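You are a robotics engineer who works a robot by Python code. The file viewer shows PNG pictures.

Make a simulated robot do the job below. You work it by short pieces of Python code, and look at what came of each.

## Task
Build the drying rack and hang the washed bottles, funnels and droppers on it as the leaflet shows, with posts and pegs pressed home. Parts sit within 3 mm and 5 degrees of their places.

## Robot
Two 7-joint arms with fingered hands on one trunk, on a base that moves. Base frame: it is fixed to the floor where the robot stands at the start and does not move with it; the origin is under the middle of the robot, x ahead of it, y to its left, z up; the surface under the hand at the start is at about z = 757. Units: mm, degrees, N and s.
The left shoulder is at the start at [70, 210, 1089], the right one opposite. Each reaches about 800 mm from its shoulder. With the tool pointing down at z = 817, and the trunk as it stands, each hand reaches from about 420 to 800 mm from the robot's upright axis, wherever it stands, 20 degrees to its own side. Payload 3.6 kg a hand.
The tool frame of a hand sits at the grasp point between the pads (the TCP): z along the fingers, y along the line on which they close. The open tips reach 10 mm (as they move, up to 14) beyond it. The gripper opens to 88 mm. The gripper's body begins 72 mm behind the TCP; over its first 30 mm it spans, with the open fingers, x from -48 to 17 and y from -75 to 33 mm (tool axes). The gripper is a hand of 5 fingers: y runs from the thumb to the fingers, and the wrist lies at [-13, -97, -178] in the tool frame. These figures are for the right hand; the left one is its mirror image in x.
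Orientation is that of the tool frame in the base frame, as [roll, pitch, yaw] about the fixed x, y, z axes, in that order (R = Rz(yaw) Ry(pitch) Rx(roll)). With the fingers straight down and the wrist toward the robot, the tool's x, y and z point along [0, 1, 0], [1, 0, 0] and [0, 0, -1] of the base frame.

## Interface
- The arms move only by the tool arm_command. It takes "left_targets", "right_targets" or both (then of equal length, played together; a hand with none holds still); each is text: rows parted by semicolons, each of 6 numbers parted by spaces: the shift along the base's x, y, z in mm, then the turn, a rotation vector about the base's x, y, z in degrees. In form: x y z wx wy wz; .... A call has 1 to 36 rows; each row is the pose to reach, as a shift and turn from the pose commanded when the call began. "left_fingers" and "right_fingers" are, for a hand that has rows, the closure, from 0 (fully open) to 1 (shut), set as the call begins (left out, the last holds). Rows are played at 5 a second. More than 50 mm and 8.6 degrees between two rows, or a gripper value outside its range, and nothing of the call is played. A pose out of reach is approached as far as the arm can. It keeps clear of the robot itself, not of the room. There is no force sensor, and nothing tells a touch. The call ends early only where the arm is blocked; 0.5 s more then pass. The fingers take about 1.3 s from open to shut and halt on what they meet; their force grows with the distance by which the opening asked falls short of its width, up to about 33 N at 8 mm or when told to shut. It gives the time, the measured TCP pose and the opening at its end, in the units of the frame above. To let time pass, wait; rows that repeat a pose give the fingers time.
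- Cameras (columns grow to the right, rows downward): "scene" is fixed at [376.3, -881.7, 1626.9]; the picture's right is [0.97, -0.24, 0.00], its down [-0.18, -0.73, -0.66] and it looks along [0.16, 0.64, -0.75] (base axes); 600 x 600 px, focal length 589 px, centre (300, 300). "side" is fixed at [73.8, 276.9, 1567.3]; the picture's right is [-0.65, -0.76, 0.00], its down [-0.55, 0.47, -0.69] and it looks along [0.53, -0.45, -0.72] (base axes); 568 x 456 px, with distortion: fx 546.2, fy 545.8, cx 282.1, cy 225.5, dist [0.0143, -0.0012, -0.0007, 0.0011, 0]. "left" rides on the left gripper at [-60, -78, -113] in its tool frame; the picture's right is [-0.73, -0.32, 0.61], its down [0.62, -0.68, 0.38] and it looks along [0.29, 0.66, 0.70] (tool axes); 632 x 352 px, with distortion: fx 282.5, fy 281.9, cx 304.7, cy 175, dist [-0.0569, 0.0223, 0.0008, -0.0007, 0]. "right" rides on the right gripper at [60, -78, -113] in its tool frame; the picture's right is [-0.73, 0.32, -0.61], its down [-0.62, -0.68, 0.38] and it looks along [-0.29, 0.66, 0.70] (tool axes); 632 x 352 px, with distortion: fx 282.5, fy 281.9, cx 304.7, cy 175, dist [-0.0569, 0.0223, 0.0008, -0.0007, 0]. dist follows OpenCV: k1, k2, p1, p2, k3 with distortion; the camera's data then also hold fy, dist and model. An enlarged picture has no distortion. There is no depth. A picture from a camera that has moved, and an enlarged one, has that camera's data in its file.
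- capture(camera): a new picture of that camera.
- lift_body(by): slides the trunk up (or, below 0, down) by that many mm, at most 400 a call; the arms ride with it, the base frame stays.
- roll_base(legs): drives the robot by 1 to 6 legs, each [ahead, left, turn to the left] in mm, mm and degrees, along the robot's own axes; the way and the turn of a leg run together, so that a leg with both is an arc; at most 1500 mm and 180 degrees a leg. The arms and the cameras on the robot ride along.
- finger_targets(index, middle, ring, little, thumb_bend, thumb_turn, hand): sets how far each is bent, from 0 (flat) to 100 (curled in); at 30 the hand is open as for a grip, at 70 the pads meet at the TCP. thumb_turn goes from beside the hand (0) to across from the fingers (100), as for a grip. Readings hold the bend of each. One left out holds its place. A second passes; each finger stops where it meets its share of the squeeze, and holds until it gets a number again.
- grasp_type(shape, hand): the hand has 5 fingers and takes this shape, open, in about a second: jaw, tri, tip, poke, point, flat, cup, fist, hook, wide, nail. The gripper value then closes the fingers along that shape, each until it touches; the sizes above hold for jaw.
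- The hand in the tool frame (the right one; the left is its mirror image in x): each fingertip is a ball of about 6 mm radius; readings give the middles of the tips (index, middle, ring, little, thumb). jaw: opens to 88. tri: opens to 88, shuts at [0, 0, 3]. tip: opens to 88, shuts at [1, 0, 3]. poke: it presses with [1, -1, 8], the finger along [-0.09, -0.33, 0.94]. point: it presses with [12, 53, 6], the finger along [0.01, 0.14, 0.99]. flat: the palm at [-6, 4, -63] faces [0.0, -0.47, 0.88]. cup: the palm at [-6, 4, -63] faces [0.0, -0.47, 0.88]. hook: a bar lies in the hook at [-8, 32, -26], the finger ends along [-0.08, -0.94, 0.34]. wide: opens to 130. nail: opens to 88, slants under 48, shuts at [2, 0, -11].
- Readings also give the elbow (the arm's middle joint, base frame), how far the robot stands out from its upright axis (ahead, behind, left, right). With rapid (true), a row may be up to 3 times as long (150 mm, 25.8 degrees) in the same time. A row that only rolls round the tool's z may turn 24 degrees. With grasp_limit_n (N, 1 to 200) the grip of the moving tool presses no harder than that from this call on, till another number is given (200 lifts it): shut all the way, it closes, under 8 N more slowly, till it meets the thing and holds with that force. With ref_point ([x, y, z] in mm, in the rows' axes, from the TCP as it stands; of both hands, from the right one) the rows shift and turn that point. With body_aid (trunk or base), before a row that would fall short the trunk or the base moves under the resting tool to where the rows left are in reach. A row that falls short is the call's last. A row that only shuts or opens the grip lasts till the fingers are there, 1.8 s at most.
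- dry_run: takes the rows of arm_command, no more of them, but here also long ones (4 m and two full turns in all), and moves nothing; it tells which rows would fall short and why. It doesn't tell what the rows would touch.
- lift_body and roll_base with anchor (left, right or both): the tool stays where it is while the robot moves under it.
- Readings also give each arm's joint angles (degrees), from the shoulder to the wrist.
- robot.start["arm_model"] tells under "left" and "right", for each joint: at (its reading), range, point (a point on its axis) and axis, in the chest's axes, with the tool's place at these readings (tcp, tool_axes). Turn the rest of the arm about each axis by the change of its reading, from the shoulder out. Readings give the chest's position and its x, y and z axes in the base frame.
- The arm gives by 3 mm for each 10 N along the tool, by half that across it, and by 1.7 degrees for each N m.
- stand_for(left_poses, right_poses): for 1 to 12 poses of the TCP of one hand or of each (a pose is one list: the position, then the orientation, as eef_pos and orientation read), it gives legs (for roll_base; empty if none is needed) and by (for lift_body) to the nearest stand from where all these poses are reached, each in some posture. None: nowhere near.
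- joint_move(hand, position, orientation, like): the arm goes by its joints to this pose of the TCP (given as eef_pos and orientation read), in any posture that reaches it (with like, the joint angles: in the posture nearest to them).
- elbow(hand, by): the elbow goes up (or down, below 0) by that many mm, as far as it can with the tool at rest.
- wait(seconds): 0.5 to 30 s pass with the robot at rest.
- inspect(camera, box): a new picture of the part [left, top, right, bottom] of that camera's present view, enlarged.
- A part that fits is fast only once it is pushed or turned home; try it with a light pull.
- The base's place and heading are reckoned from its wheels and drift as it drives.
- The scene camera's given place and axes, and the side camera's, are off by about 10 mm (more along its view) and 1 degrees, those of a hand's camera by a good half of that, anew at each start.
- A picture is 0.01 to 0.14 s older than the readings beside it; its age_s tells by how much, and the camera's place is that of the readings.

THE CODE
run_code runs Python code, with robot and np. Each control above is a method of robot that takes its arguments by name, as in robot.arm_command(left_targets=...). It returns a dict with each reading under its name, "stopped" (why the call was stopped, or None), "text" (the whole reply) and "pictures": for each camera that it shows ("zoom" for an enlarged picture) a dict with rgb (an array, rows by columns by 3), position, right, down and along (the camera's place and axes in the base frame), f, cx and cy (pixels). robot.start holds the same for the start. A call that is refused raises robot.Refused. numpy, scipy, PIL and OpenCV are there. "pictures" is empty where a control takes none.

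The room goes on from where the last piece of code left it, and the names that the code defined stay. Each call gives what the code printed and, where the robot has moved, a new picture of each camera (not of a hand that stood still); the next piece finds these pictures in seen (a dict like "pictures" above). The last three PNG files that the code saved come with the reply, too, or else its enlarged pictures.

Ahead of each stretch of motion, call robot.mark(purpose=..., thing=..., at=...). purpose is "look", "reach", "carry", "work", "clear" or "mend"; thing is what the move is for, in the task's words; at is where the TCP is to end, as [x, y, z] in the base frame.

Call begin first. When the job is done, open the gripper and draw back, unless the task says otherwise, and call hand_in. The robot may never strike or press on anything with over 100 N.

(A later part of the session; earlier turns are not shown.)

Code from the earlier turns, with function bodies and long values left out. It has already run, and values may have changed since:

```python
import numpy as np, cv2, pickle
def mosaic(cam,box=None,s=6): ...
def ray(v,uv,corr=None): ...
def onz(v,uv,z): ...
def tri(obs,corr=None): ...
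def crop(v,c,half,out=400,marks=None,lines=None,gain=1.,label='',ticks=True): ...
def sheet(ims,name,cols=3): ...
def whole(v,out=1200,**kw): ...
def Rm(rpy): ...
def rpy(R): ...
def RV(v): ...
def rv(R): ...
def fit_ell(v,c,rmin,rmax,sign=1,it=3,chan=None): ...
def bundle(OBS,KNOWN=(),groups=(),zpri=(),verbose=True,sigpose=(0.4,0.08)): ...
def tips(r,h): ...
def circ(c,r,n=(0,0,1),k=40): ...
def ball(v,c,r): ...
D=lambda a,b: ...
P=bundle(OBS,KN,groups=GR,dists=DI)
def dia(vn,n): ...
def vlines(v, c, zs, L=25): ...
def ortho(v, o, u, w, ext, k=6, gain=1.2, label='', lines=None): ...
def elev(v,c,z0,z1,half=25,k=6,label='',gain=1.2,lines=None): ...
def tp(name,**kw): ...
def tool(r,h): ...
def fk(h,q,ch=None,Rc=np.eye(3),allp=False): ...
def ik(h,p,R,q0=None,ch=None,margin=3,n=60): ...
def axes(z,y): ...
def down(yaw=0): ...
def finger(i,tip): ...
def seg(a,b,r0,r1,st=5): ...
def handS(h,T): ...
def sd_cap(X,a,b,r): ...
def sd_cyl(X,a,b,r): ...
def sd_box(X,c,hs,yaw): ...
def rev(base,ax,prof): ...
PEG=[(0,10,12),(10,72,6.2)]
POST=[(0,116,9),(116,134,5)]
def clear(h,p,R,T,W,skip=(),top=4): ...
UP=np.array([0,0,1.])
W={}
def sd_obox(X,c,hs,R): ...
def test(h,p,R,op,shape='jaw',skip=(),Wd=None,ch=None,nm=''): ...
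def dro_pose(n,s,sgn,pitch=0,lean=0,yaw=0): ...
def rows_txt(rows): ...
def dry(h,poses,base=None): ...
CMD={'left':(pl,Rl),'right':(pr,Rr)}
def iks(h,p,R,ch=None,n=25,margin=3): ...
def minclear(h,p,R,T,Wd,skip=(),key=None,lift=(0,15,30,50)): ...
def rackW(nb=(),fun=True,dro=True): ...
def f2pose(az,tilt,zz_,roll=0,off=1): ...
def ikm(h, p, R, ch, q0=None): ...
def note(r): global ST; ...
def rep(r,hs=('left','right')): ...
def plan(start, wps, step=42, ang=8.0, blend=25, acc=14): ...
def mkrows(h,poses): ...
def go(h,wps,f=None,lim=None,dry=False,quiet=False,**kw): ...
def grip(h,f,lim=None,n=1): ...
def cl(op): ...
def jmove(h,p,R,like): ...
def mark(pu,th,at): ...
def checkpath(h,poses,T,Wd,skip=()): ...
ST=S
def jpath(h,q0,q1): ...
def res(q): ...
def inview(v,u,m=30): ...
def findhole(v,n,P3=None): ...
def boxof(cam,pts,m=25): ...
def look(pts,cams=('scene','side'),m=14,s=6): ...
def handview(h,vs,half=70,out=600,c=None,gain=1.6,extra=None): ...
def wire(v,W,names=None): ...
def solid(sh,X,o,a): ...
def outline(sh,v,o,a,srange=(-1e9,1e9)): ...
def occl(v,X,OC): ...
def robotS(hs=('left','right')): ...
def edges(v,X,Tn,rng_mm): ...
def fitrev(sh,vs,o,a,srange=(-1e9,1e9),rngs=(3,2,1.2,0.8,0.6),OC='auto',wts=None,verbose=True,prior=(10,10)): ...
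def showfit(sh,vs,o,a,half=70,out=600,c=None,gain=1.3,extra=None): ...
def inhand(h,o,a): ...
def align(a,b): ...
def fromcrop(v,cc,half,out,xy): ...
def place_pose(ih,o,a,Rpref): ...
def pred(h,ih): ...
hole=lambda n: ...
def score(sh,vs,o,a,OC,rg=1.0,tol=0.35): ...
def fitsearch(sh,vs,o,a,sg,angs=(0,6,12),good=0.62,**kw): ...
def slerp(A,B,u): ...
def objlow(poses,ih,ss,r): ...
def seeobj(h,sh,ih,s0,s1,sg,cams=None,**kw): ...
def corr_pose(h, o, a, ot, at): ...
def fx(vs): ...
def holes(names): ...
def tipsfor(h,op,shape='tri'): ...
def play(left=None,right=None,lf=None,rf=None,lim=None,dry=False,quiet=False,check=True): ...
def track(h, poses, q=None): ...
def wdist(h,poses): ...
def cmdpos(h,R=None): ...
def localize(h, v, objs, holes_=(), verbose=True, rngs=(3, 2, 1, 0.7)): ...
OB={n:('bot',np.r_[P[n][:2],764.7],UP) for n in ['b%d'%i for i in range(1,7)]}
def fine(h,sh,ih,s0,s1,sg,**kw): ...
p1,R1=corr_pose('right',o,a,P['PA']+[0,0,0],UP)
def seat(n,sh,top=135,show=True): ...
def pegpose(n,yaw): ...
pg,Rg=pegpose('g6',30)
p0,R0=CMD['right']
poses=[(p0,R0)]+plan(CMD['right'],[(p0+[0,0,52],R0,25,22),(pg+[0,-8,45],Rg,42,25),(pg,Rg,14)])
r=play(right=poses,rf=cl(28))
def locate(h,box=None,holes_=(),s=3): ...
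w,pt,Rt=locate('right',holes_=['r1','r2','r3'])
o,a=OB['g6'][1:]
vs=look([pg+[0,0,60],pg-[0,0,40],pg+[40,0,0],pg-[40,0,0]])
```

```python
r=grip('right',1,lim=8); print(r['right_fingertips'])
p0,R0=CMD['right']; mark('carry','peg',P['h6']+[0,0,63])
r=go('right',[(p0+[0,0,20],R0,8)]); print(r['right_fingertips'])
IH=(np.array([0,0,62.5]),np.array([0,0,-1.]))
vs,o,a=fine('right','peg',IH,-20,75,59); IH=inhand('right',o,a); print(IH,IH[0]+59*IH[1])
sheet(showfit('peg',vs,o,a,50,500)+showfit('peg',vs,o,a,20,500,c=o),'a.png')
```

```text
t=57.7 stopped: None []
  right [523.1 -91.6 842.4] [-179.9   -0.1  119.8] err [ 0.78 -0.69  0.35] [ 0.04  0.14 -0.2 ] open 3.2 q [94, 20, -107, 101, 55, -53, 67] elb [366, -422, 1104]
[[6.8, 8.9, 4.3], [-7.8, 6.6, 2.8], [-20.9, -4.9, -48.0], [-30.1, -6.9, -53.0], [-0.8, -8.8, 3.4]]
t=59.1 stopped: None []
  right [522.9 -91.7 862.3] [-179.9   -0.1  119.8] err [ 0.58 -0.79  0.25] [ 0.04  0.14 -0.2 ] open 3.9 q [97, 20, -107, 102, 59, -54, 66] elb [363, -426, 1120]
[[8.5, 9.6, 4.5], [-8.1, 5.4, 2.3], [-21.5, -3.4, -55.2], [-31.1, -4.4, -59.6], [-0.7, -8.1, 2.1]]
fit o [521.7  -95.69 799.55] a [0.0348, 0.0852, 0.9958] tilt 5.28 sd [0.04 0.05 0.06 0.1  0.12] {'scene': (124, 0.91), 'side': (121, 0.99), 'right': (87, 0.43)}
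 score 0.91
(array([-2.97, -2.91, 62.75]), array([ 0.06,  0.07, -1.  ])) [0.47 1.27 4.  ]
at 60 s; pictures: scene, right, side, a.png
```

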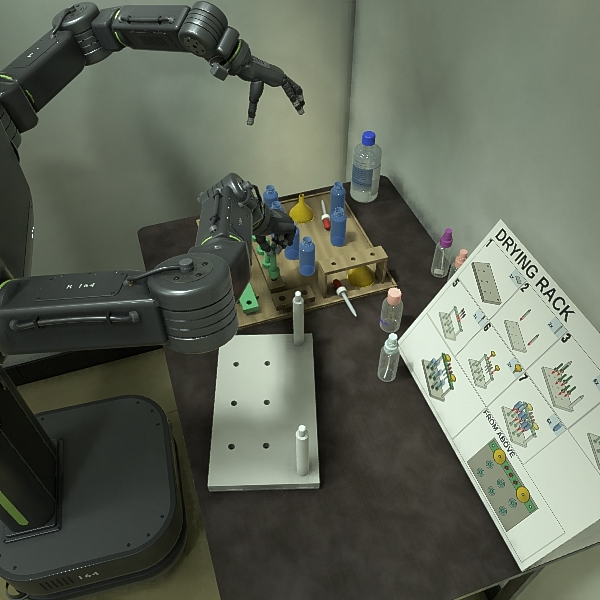

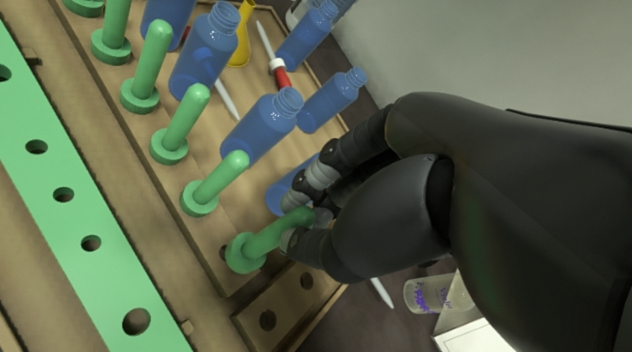

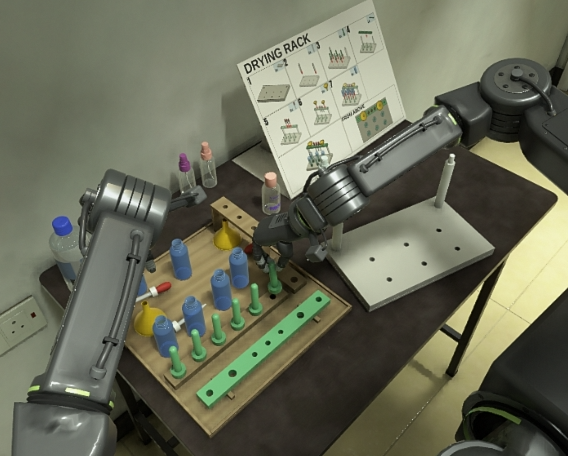

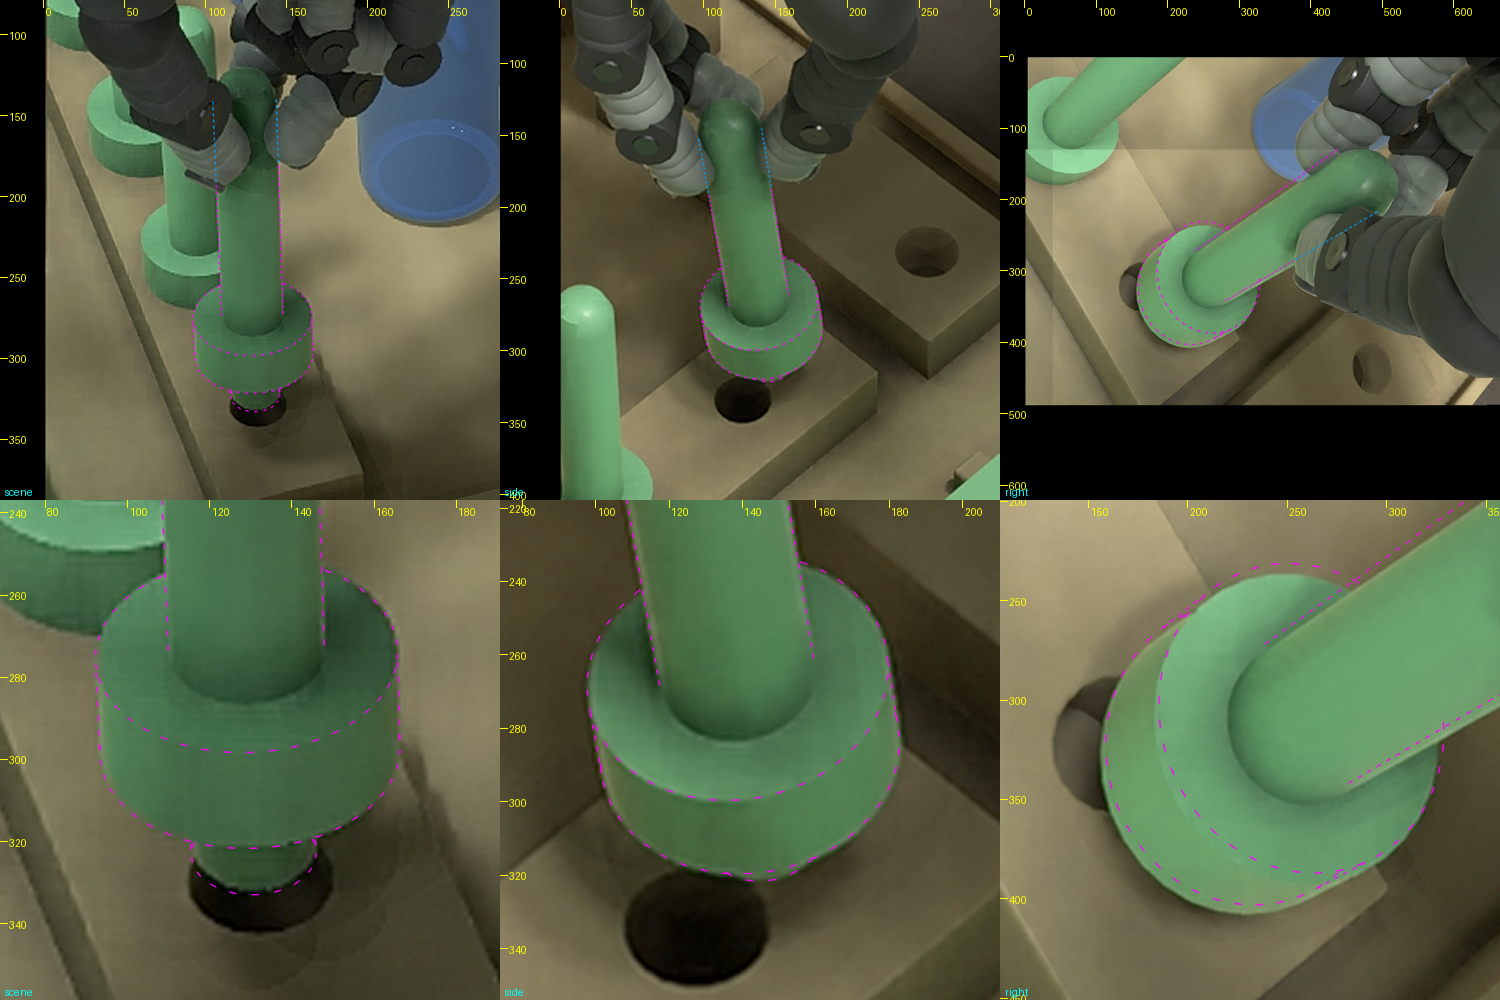

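```python
def objclear(poses,ih,prof,Wd,skip=()):
    pts=[];rr=[]
    for s0,s1,r in prof:
        for s in np.linspace(s0,s1,max(2,int((s1-s0)/6)+1)):
            c=ih[0]+ih[1]*s; pts.append(circ(c,r,ih[1],9)[:8])
    pts=np.concatenate(pts); best=(99,'',0); prev=poses[0]
    for i,(p,R) in enumerate(poses):
        X=np.concatenate([pts@R.T+p,pts@slerp(prev[1],R,.5).T+(p+prev[0])/2]); prev=(p,R)
        for n,L in Wd.items():
            if n in skip: continue
            d=min(f(X,*a).min() for f,a in L)
            if d<best[0]: best=(round(float(d),1),n,i)
    return best
PEGF=[(-12,0,5),(0,10,12),(10,72,6.2)]
def cmd_ih(h,o,a):
    p,R=CMD[h]; return R.T@(o-p),R.T@a
W.pop('g6'); OB.pop('g6')
ihc=cmd_ih('right',o,a); p0,R0=CMD['right']
pT,RT=place_pose(ihc,P['h6']+[0,0,17],UP,down(35))
poses=plan(CMD['right'],[(np.array([452,-200,882.]),slerp(R0,RT,.4),42,60),(np.array([432,-330,878.]),RT,42,60),(pT+[0,0,9],RT,35,10),(pT,RT,8)])
print(len(poses),checkpath('right',poses,ST['right_fingertips'],W),objclear(poses[:-3],ihc,PEGF,W),wdist('right',poses).min())
r=play(right=poses); print(r['right_fingertips'])
vs,o,a=fine('right','peg',IH,-20,75,59); print('tip-hole',o-12*a-P['h6'],inhand('right',o,a))
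sheet(showfit('peg',vs,o,a,50,500,extra=hole('h6'))+showfit('peg',vs,o,a,20,500,c=o-5*a,extra=hole('h6')),'a.png')
```

```text
13 ((19.3, 'PB', 'little'), 12) (9.6, 'pegholder', 0) 296.0
t=63.8 stopped: None []
  right [ 428.8 -447.2  859.8] [176.   -3.2 125.1] err [ 0.07 -1.03  1.23] [-0.13  0.13 -0.01] open 2.8 q [105, 91, -117, 122, 92, -40, -7] elb [91, -652, 1083]
[[8.5, 9.6, 4.5], [-6.8, 4.6, 2.6], [-21.5, -3.4, -55.2], [-31.1, -4.4, -59.6], [-0.2, -7.8, 2.3]]
fit o [ 426.43 -445.06  796.51] a [0.0366, -0.0172, 0.9992] tilt 2.32 sd [0.04 0.06 0.05 0.11 0.21] {'scene': (70, 0.97), 'side': (138, 0.93), 'right': (87, 0.41)}
 score 0.91
tip-hole [-4.24  0.61  5.61] (array([-0.42, -5.12, 63.16]), array([ 0.02,  0.09, -1.  ]))
at 64 s; pictures: scene, right, side, a.png
```

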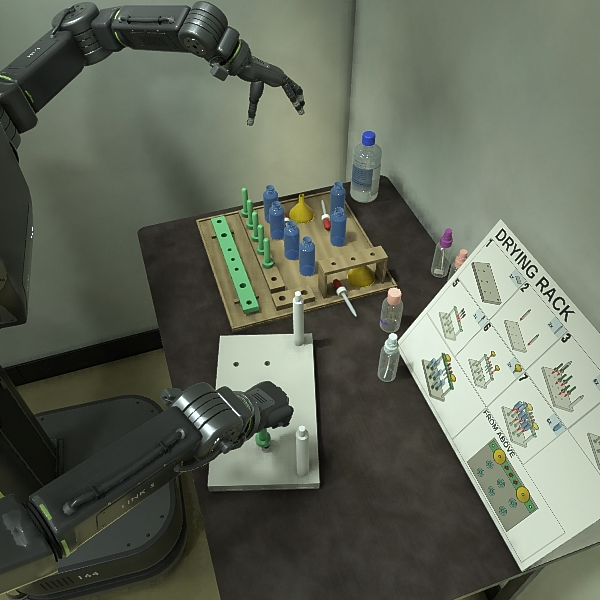

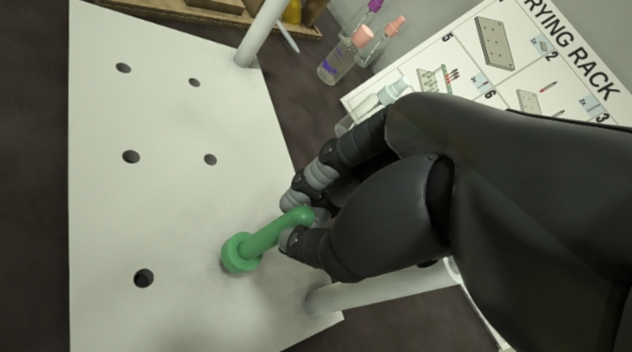

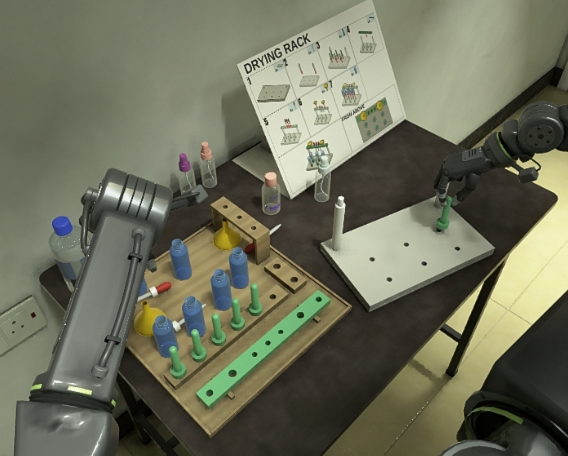

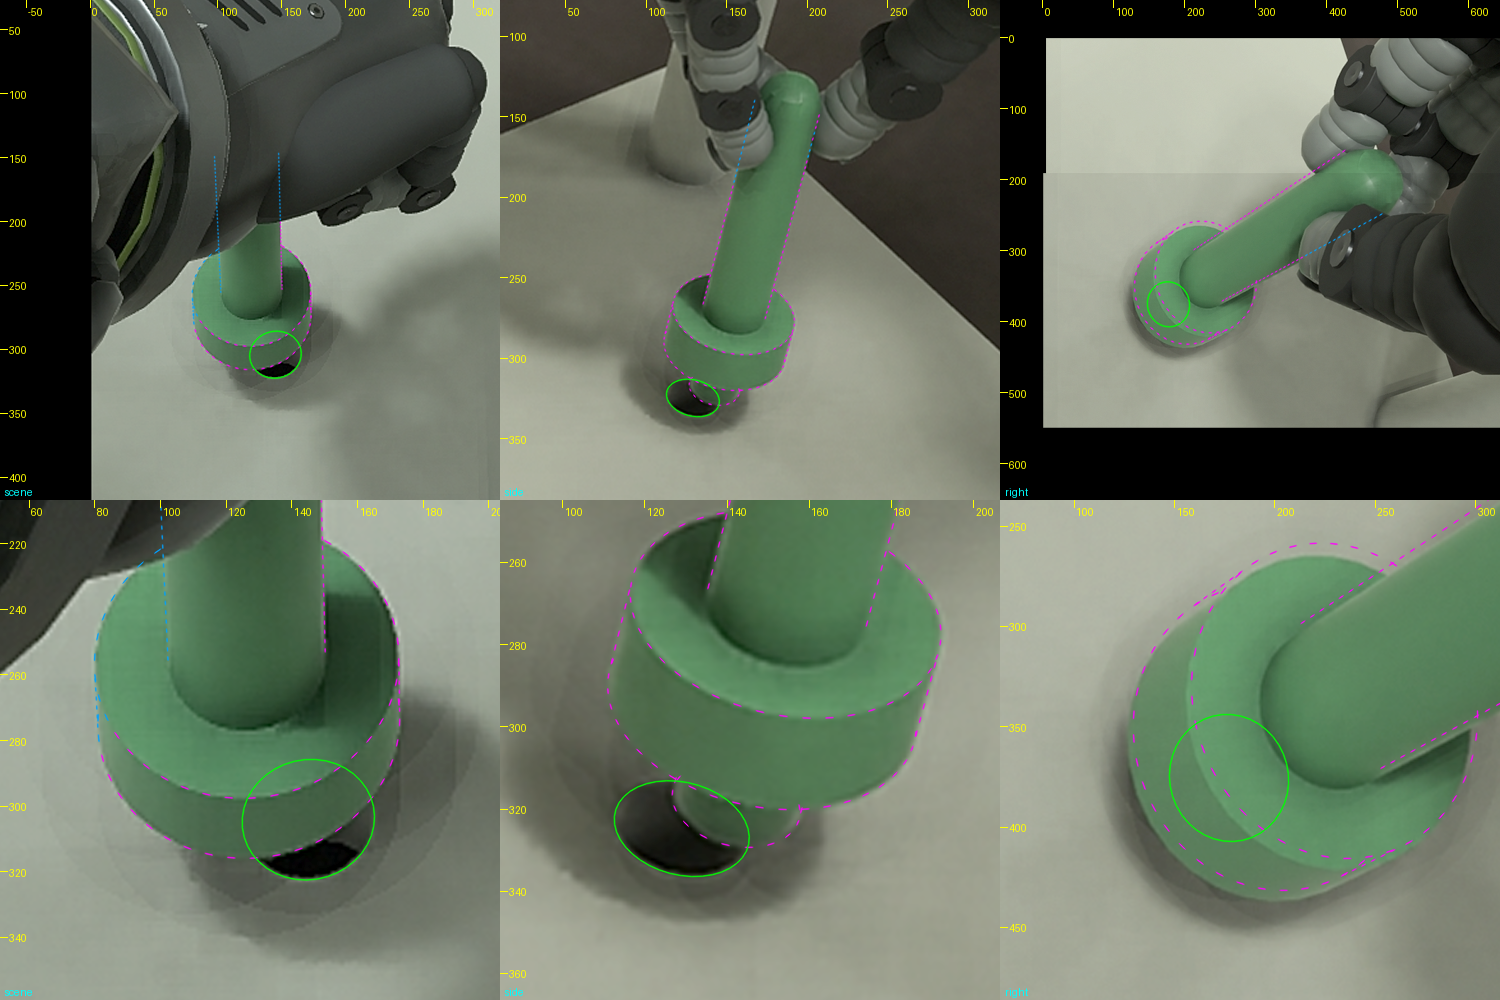

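```python
def insert_peg(n,o,a,ih):
    p1,R1=corr_pose('right',o,a,P[n]+[0,0,0.3],UP); h0=o[2]-P[n][2]
    mark('work','peg',p1)
    zs=[z for z in (18,15,13.5) if z<h0-1]+[12.8,11,8.5]
    r=play(right=[(p1+[0,0,z],R1) for z in zs],quiet=True)
    vs,o,a=fine('right','peg',ih,-5,75,59,srange=(0,100)); d=o-P[n]; lat=(d-a*d[2]/a[2])[:2]; print('entered?',d,'lateral at the rim',lat)
    sheet(showfit('peg',vs,o,a,25,500,c=o,extra=hole(n)),'a.png')
    if d[2]>10.8 or np.linalg.norm(lat)>1.0: print('NOT IN'); return False
    # keep the top over the hole, then press
    top=o+a*59; p2=CMD['right'][0]+np.r_[(P[n]-top)[:2],-(d[2]-0.3)]
    r=play(right=[(p2+[0,0,z],R1) for z in (5.5,2,-1.5,-5,-7,-7)]); print(r['right_fingertips'])
    vs,o,a=seat(n,'peg',75); z0=o[2]
    r=play(right=[(p2+[0,0,z],R1) for z in (-2,1.5,3)]); print(r['right_fingertips'])
    vs,o,a=seat(n,'peg',75); print('rose by',round(o[2]-z0,2))
    return True
ok=insert_peg('h6',o,a,inhand('right',o,a))
```

```text
fit o [ 430.35 -445.24  788.27] a [0.0093, 0.0171, 0.9998] tilt 1.12 sd [0.05 0.07 0.06 0.12 0.23] {'scene': (77, 0.99), 'side': (114, 0.92), 'right': (115, 0.56)}
 score 0.95
entered? [0.11 0.22 9.35] lateral at the rim [0.03 0.06]
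t=66.4 stopped: None []
  right [ 429.8 -446.1  840. ] [174.6  -1.2 125. ] err [0.25 0.62 6.2 ] [ 0.02 -0.07 -0.16] open 3.0 q [102, 91, -118, 122, 86, -34, -6] elb [92, -651, 1083]
[[8.5, 9.6, 4.5], [-6.8, 4.6, 2.6], [-21.5, -3.4, -55.2], [-31.1, -4.4, -59.6], [-0.2, -7.8, 2.3]]
fit o [ 430.14 -445.2   779.21] a [-0.0049, 0.0261, 0.9996] tilt 1.52 sd [0.05 0.1  0.07 0.15 0.32] {'scene': (62, 1.0), 'side': (103, 0.91)}
 score 0.93
seat h6 [-0.09  0.27  0.29] in hand [-0.73 -4.92 60.6 ]
t=67.3 stopped: None []
  right [ 429.5 -446.7  842.6] [175.   -1.4 125. ] err [-0.05  0.02 -1.2 ] [-0.04  0.38 -0.16] open 2.3 q [102, 91, -118, 122, 86, -35, -6] elb [92, -650, 1083]
[[8.5, 9.6, 4.5], [-6.8, 4.6, 2.6], [-21.5, -3.4, -55.2], [-31.1, -4.4, -59.6], [1.2, -9.4, 2.2]]
fit o [ 430.15 -445.28  779.18] a [0.0021, 0.004, 1.0] tilt 0.26 sd [0.05 0.1  0.07 0.14 0.3 ] {'scene': (64, 1.0), 'side': (102, 0.87)}
 score 0.90
seat h6 [-0.09  0.18  0.27] in hand [-0.76 -4.18 63.29]
rose by -0.02
at 67 s; pictures: scene, right, side, a.png, b.png
```

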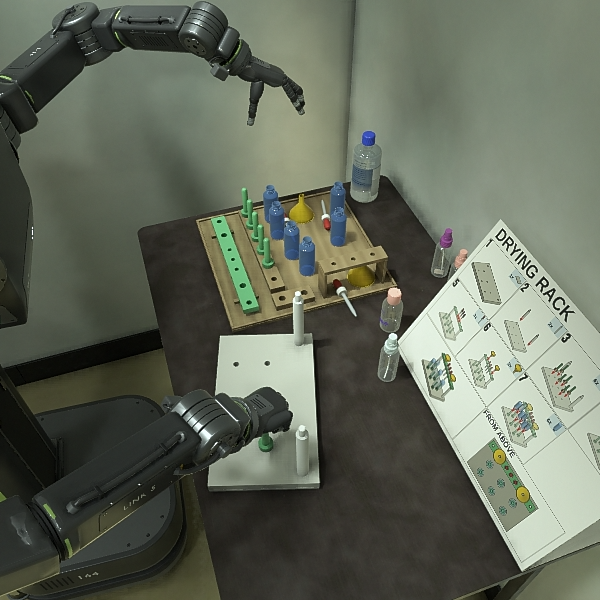

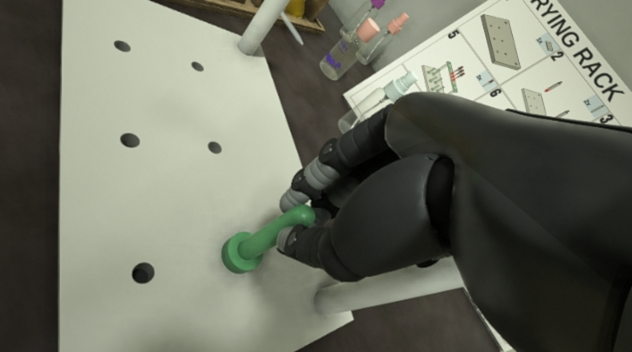

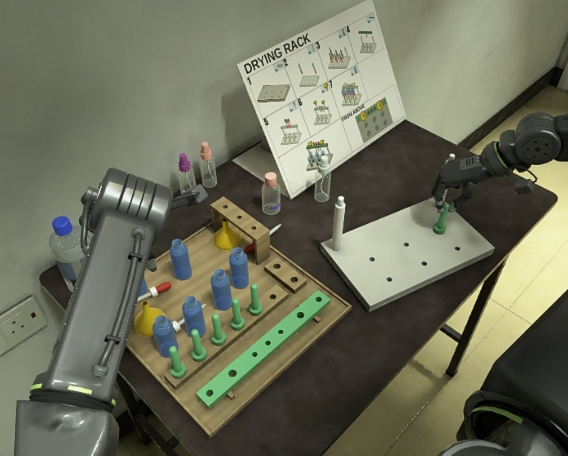

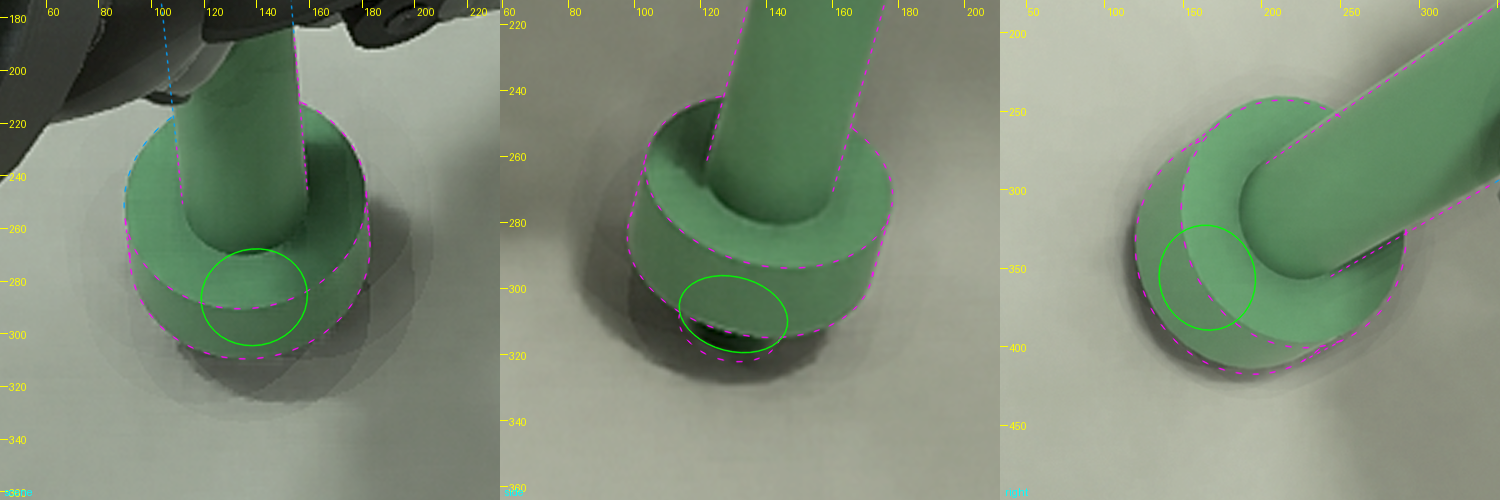

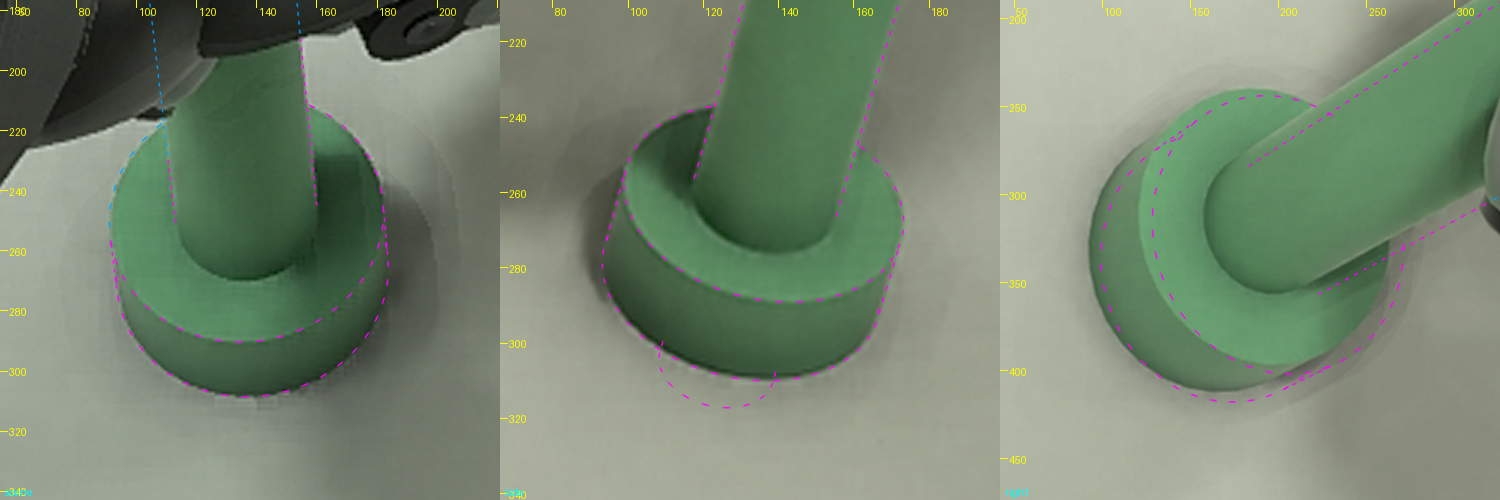

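```python
def reach_peg(g,yaw,via,left=None,lf=None,op=28):
    pg,Rg=pegpose(g,yaw); p0,R0=CMD['right']
    wps=[(p0+[0,0,36],R0,25,16)]+[(np.array(v,float),slerp(R0,Rg,(i+1)/(len(via)+1)),42,60) for i,v in enumerate(via)]+[(pg+[-3,-8,36],Rg,42,16),(pg,Rg,12)]
    poses=[(p0,R0)]+plan(CMD['right'],wps)
    c=checkpath('right',poses[2:],tipsfor('right',op),W,[g]); print(len(poses),c,wdist('right',poses).min()); assert c[0][0]>1.0
    mark('reach','peg',pg)
    r=play(right=poses,rf=cl(op),left=left,lf=lf)
    w,pt,Rt=locate('right',holes_=['r2','r3','r4','r5','r6','r7'])
    o,a=OB[g][1:]; d=Rt.T@(o+a*59-pt); print('peg in tool',d); return d
IHP=(np.array([-1.5,-4.,62.8]),np.array([0.035,0.075,-1.])/np.linalg.norm([0.035,0.075,1]))
def carry_peg(g,n,d,yaw,via):
    p0,R0=CMD['right']; e=np.array([d[0]-0.3,d[1]-0.5,0])
    if np.linalg.norm(e)>1.0:
        p0=p0+R0@e; r=play(right=[(p0,R0)]*5,rf=1,lim=8,quiet=True)
    else: r=play(right=[(p0,R0)],rf=1,lim=8,quiet=True)
    print(r['right_opening'],r['right_fingertips']); assert 1<r['right_opening']<9
    W.pop(g); OB.pop(g)
    pT,RT=place_pose(IHP,P[n]+[0,0,18],UP,down(yaw))
    wps=[(p0+[0,0,17],R0,8,0),(p0+[-8,-10,42],R0,25,14)]+[(np.array(v,float),slerp(R0,RT,min(1,(i+1)/len(via))),42,60) for i,v in enumerate(via)]+[(pT+[0,0,12],RT,35,10),(pT,RT,8)]
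    poses=plan(CMD['right'],wps); c=checkpath('right',poses,r['right_fingertips'],W); c2=objclear(poses[4:-3],IHP,PEGF,W); print(len(poses),c,c2,wdist('right',poses).min()); assert c[0][0]>1 and c2[0]>3
    mark('carry','peg',pT-[0,0,18])
    r=play(right=poses); print(r['right_fingertips'])
    vs,o,a=fine('right','peg',IHP,-20,75,59); print('tip-hole',o-12*a-P[n],inhand('right',o,a))
    sheet(showfit('peg',vs,o,a,45,500,extra=hole(n)),'c.png'); return o,a
def done_peg(n): W[n]=rev(P[n],UP,PEG); OB[n]=('peg',P[n]+[0,0,.25],UP)
done_peg('h6'); OB['PA']=('post',P['PA']+[0,0,.3],UP); OB['PB']=('post',P['PB'],UP)
d=reach_peg('g5',30,[(432,-330,885),(450,-200,885)])
o,a=carry_peg('g5','h3',d,35,[(440,-190,884),(405,-330,880)])
```

```text
18 ((14.5, 'b3', 'middle'), 15) 290.0
t=73.1 stopped: None []
  right [519.4 -50.8 843.4] [-179.8   -0.1  119.9] err [ 0.08 -1.75  1.22] [-0.01  0.22 -0.1 ] open 29.1 q [95, 13, -108, 96, 57, -54, 69] elb [372, -381, 1109]
loc [ 0.79  0.84  0.07 -0.13 -0.09  0.11] n 1315 inl 0.94 true-cmd [ 0.87 -0.91  1.29]
peg in tool [1.23 0.22 5.09]
7.0 [[7.7, 6.8, 3.2], [-6.7, 4.3, 1.6], [-20.7, -5.5, -48.0], [-30.1, -7.5, -53.6], [0.1, -12.5, 1.7]]
17 ((18.4, 'g4', 'index'), 0) (19.6, 'plate', 9) 268.0
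t=79.8 stopped: None []
  right [ 376.2 -435.   858.6] [175.9  -2.2 124.8] err [-0.18 -0.85 -1.25] [ 0.06  0.27 -0.27] open 5.0 q [106, 101, -117, 134, 83, -43, -2] elb [38, -647, 1064]
[[7.7, 6.8, 3.2], [-8.7, 1.3, 2.6], [-20.6, -4.3, -54.8], [-31.4, -4.4, -58.2], [0.4, -11.4, 1.7]]
fit o [ 376.1  -433.98  795.36] a [-0.0247, -0.0289, 0.9993] tilt 2.18 sd [0.04 0.06 0.05 0.11 0.25] {'scene': (102, 0.97), 'side': (136, 0.94), 'right': (113, 0.73)}
 score 0.95
tip-hole [-0.16 -0.46  4.45] (array([-1.53, -4.02, 63.11]), array([ 0.03,  0.03, -1.  ]))
at 80 s; pictures: scene, right, side, c.png
```

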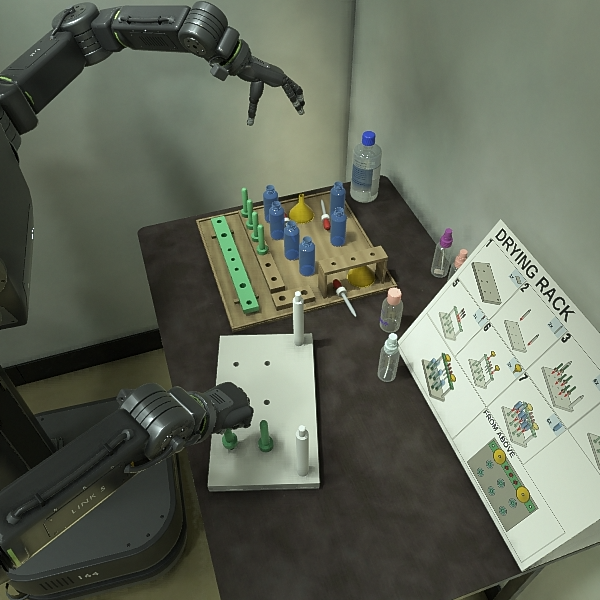

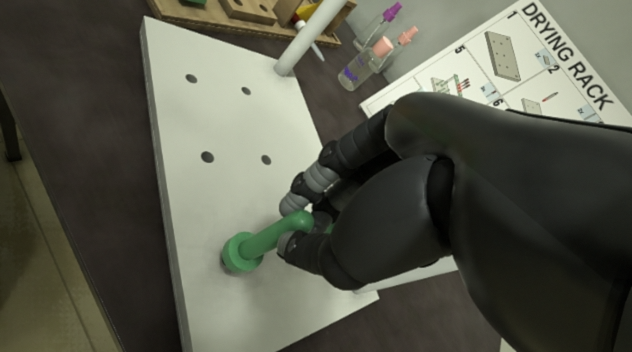

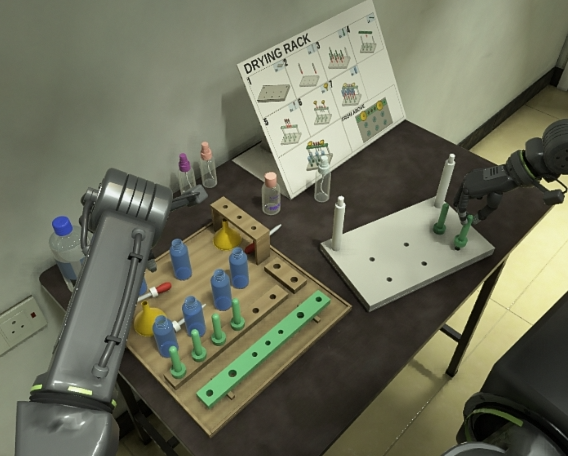

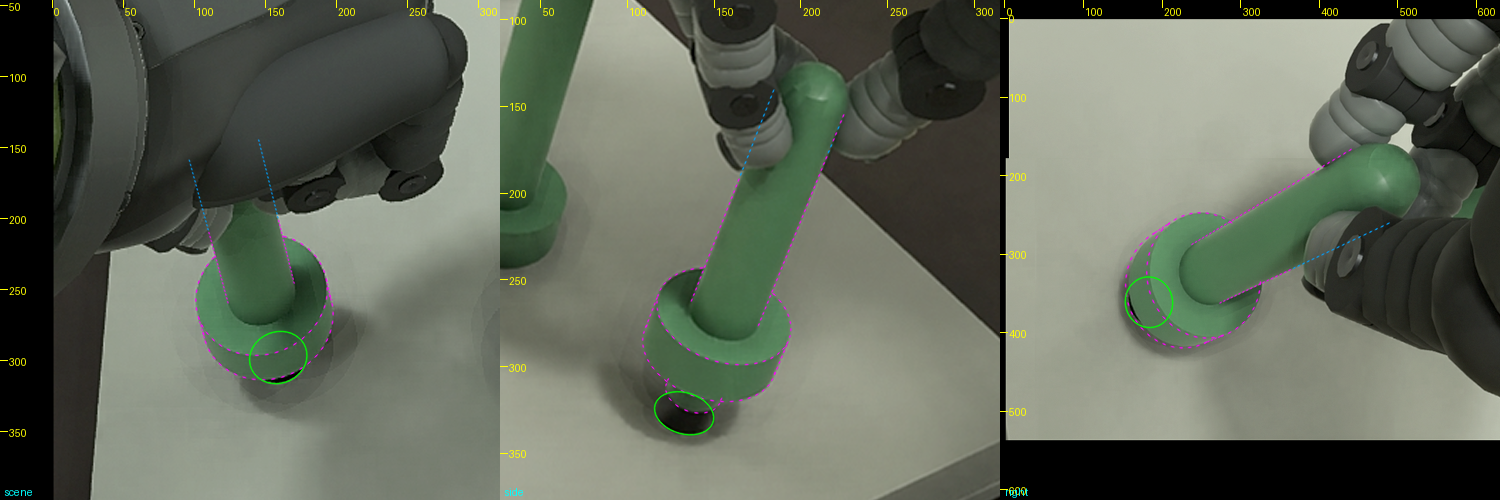

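```python
ok=insert_peg('h3',o,a,inhand('right',o,a))
```

```text
fit o [ 376.78 -433.07  789.48] a [0.012, 0.0024, 0.9999] tilt 0.70 sd [0.04 0.07 0.06 0.13 0.27] {'scene': (93, 0.95), 'side': (117, 0.96), 'right': (89, 0.75)}
 score 0.94
entered? [ 0.22  0.1  10.57] lateral at the rim [0.1  0.08]
t=82.7 stopped: None []
  right [ 377.8 -430.4  840.4] [177.8  -1.6 124.7] err [0.34 1.36 5.47] [ 0.13  0.07 -0.31] open 5.1 q [104, 98, -119, 133, 78, -41, 2] elb [55, -651, 1070]
[[9.0, 6.0, 1.9], [-7.2, 2.1, 2.3], [-20.6, -4.3, -54.8], [-31.4, -4.4, -58.2], [0.4, -11.4, 1.7]]
fit o [ 376.51 -432.78  779.34] a [-0.009, 0.0423, 0.9991] tilt 2.48 sd [0.05 0.09 0.08 0.15 0.34] {'scene': (74, 0.97), 'side': (99, 0.96)}
 score 0.90
seat h3 [-0.05  0.39  0.42] in hand [-2.93 -4.76 60.86]
t=83.9 stopped: None []
  right [ 377.  -431.7  843. ] [178.1  -1.6 124.8] err [-0.46  0.06 -1.93] [-0.04  0.31 -0.2 ] open 3.3 q [104, 98, -118, 133, 79, -42, 2] elb [51, -650, 1071]
[[8.5, 7.2, 3.7], [-7.2, 4.0, 1.9], [-20.6, -4.3, -54.8], [-31.4, -4.4, -58.2], [0.4, -11.4, 1.7]]
fit o [ 376.48 -433.    779.41] a [-0.0206, 0.0293, 0.9994] tilt 2.05 sd [0.05 0.09 0.07 0.14 0.33] {'scene': (80, 0.94), 'side': (103, 0.93)}
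 score 0.91
seat h3 [-0.07  0.17  0.49] in hand [-2.55 -3.27 63.47]
rose by 0.07
at 84 s; pictures: scene, right, side, a.png, b.png
```

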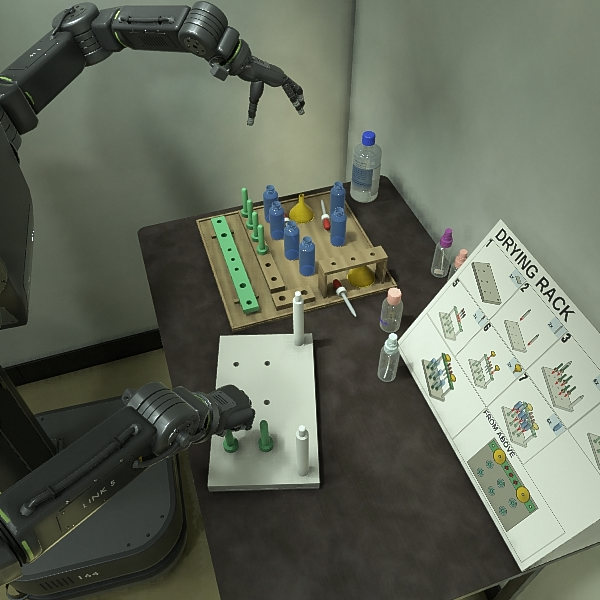

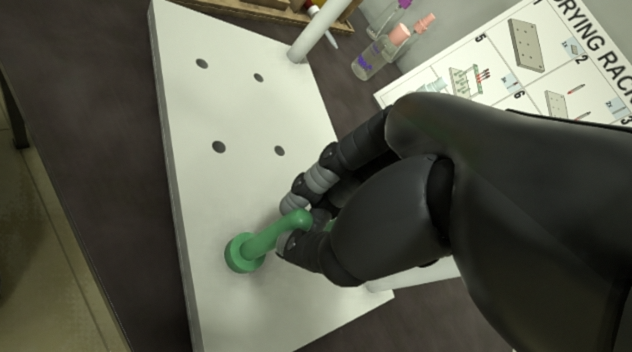

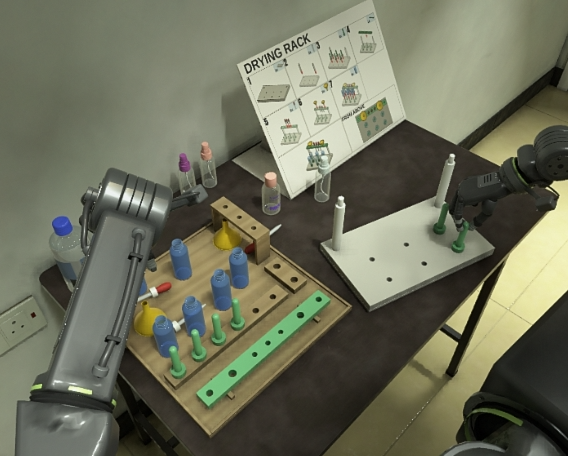

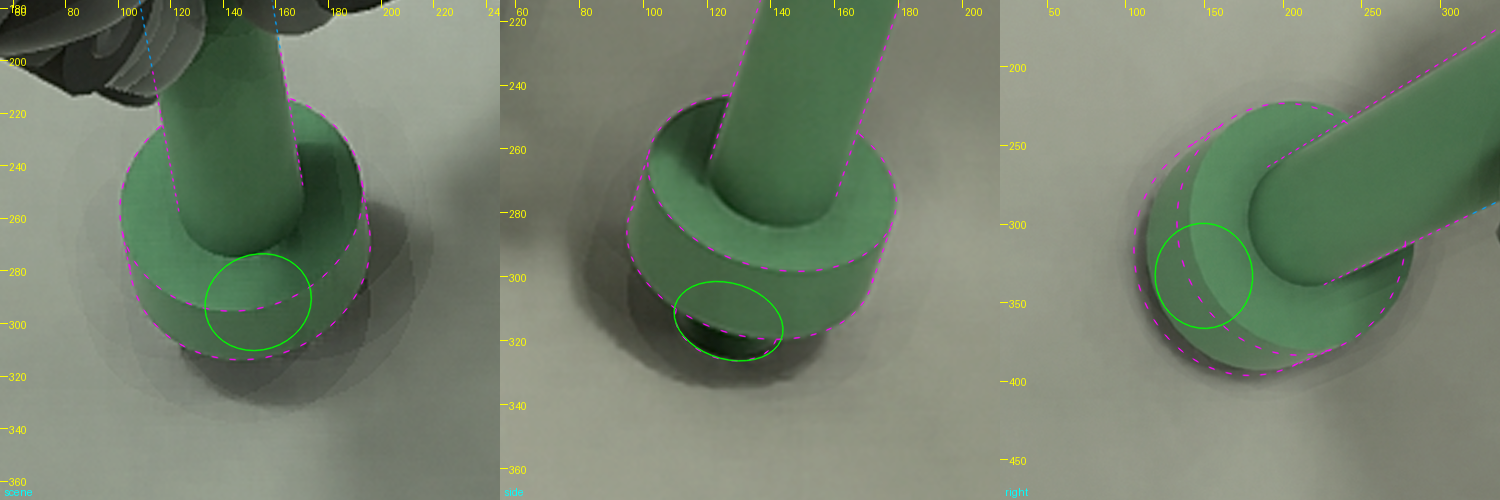

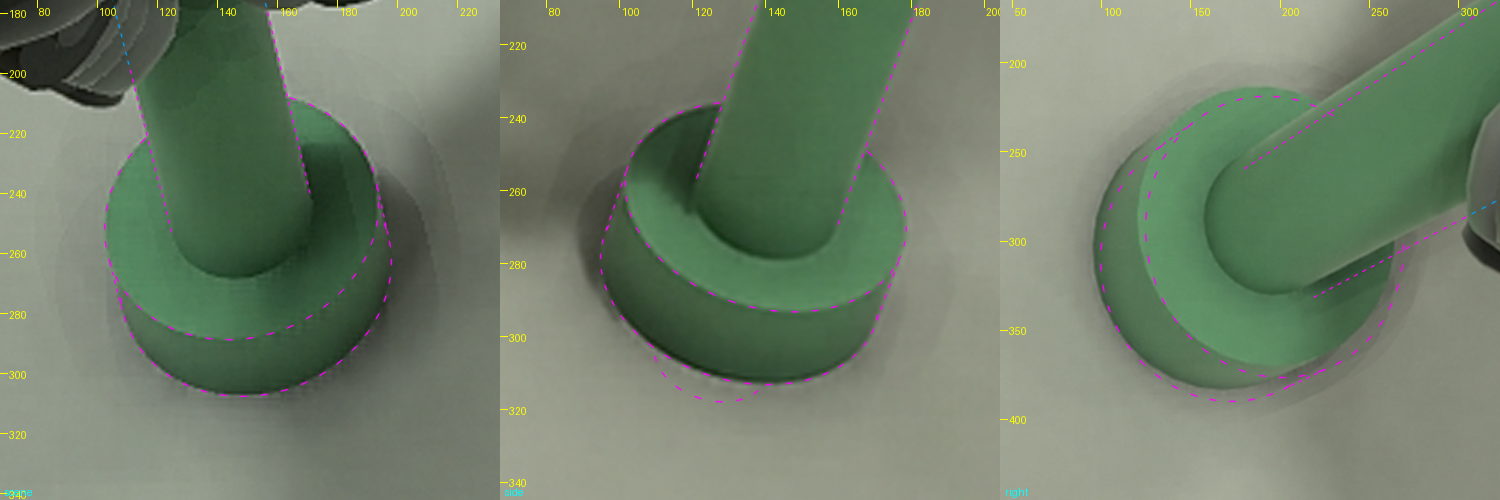

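```python
done_peg('h3')
d=reach_peg('g4',25,[(408,-330,885),(448,-190,885)])
vs=look([P['h3'],P['h3']+75*UP,P['h6'],P['h6']+75*UP]); 
for n in('h3','h6'): o_,a_=fitrev('peg',vs,P[n],UP,srange=(0,100))
o,a=carry_peg('g4','h5',d,25,[(455,-170,884),(440,-290,880)])
```

```text
18 ((16.4, 'b3', 'middle'), 15) 267.0
t=89.7 stopped: None []
  right [516.2  -7.5 843.3] [-180.    -0.2  115. ] err [-0.02 -0.41  1.28] [ 0.18  0.08 -0.  ] open 27.8 q [94, 4, -106, 90, 56, -59, 75] elb [375, -340, 1096]
loc [-0.4  -0.7   0.57 -0.02 -0.12  0.08] n 1108 inl 0.94 true-cmd [-0.42 -1.11  1.85]
peg in tool [0.81 1.34 5.65]
fit o [ 376.48 -432.89  779.42] a [-0.0214, 0.0241, 0.9995] tilt 1.85 sd [0.03 0.06 0.06 0.06 0.19] {'scene': (135, 0.99), 'side': (133, 0.97)}
fit o [ 430.24 -445.33  779.13] a [-0.0025, 0.0018, 1.0] tilt 0.17 sd [0.03 0.05 0.06 0.05 0.13] {'scene': (134, 0.99), 'side': (134, 0.99)}
2.9 [[7.6, 7.4, 3.7], [-7.2, 6.3, 3.1], [-20.9, -6.2, -48.1], [-29.8, -7.1, -53.2], [-0.8, -11.3, 2.5]]
16 ((19.1, 'g3', 'index'), 0) (20.1, 'plate', 8) 284.0
t=95.8 stopped: None []
  right [ 448.1 -368.7  859. ] [175.9  -2.1 115.1] err [ 0.36 -0.23 -0.86] [0.01 0.21 0.03] open 1.2 q [103, 78, -117, 130, 58, -42, 41] elb [160, -635, 1099]
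[[8.6, 7.6, 3.9], [-7.2, 4.4, 2.9], [-21.0, -4.1, -55.7], [-31.3, -5.0, -58.8], [0.3, -9.0, 2.3]]
fit o [ 448.81 -367.97  795.44] a [-0.0036, 0.0044, 1.0] tilt 0.33 sd [0.04 0.05 0.05 0.1  0.18] {'scene': (110, 0.95), 'side': (129, 0.98), 'right': (84, 0.5)}
 score 0.94
tip-hole [ 0.77 -0.49  4.52] (array([-1.97, -3.59, 63.44]), array([ 0.04,  0.07, -1.  ]))
at 96 s; pictures: scene, right, side, c.png
```

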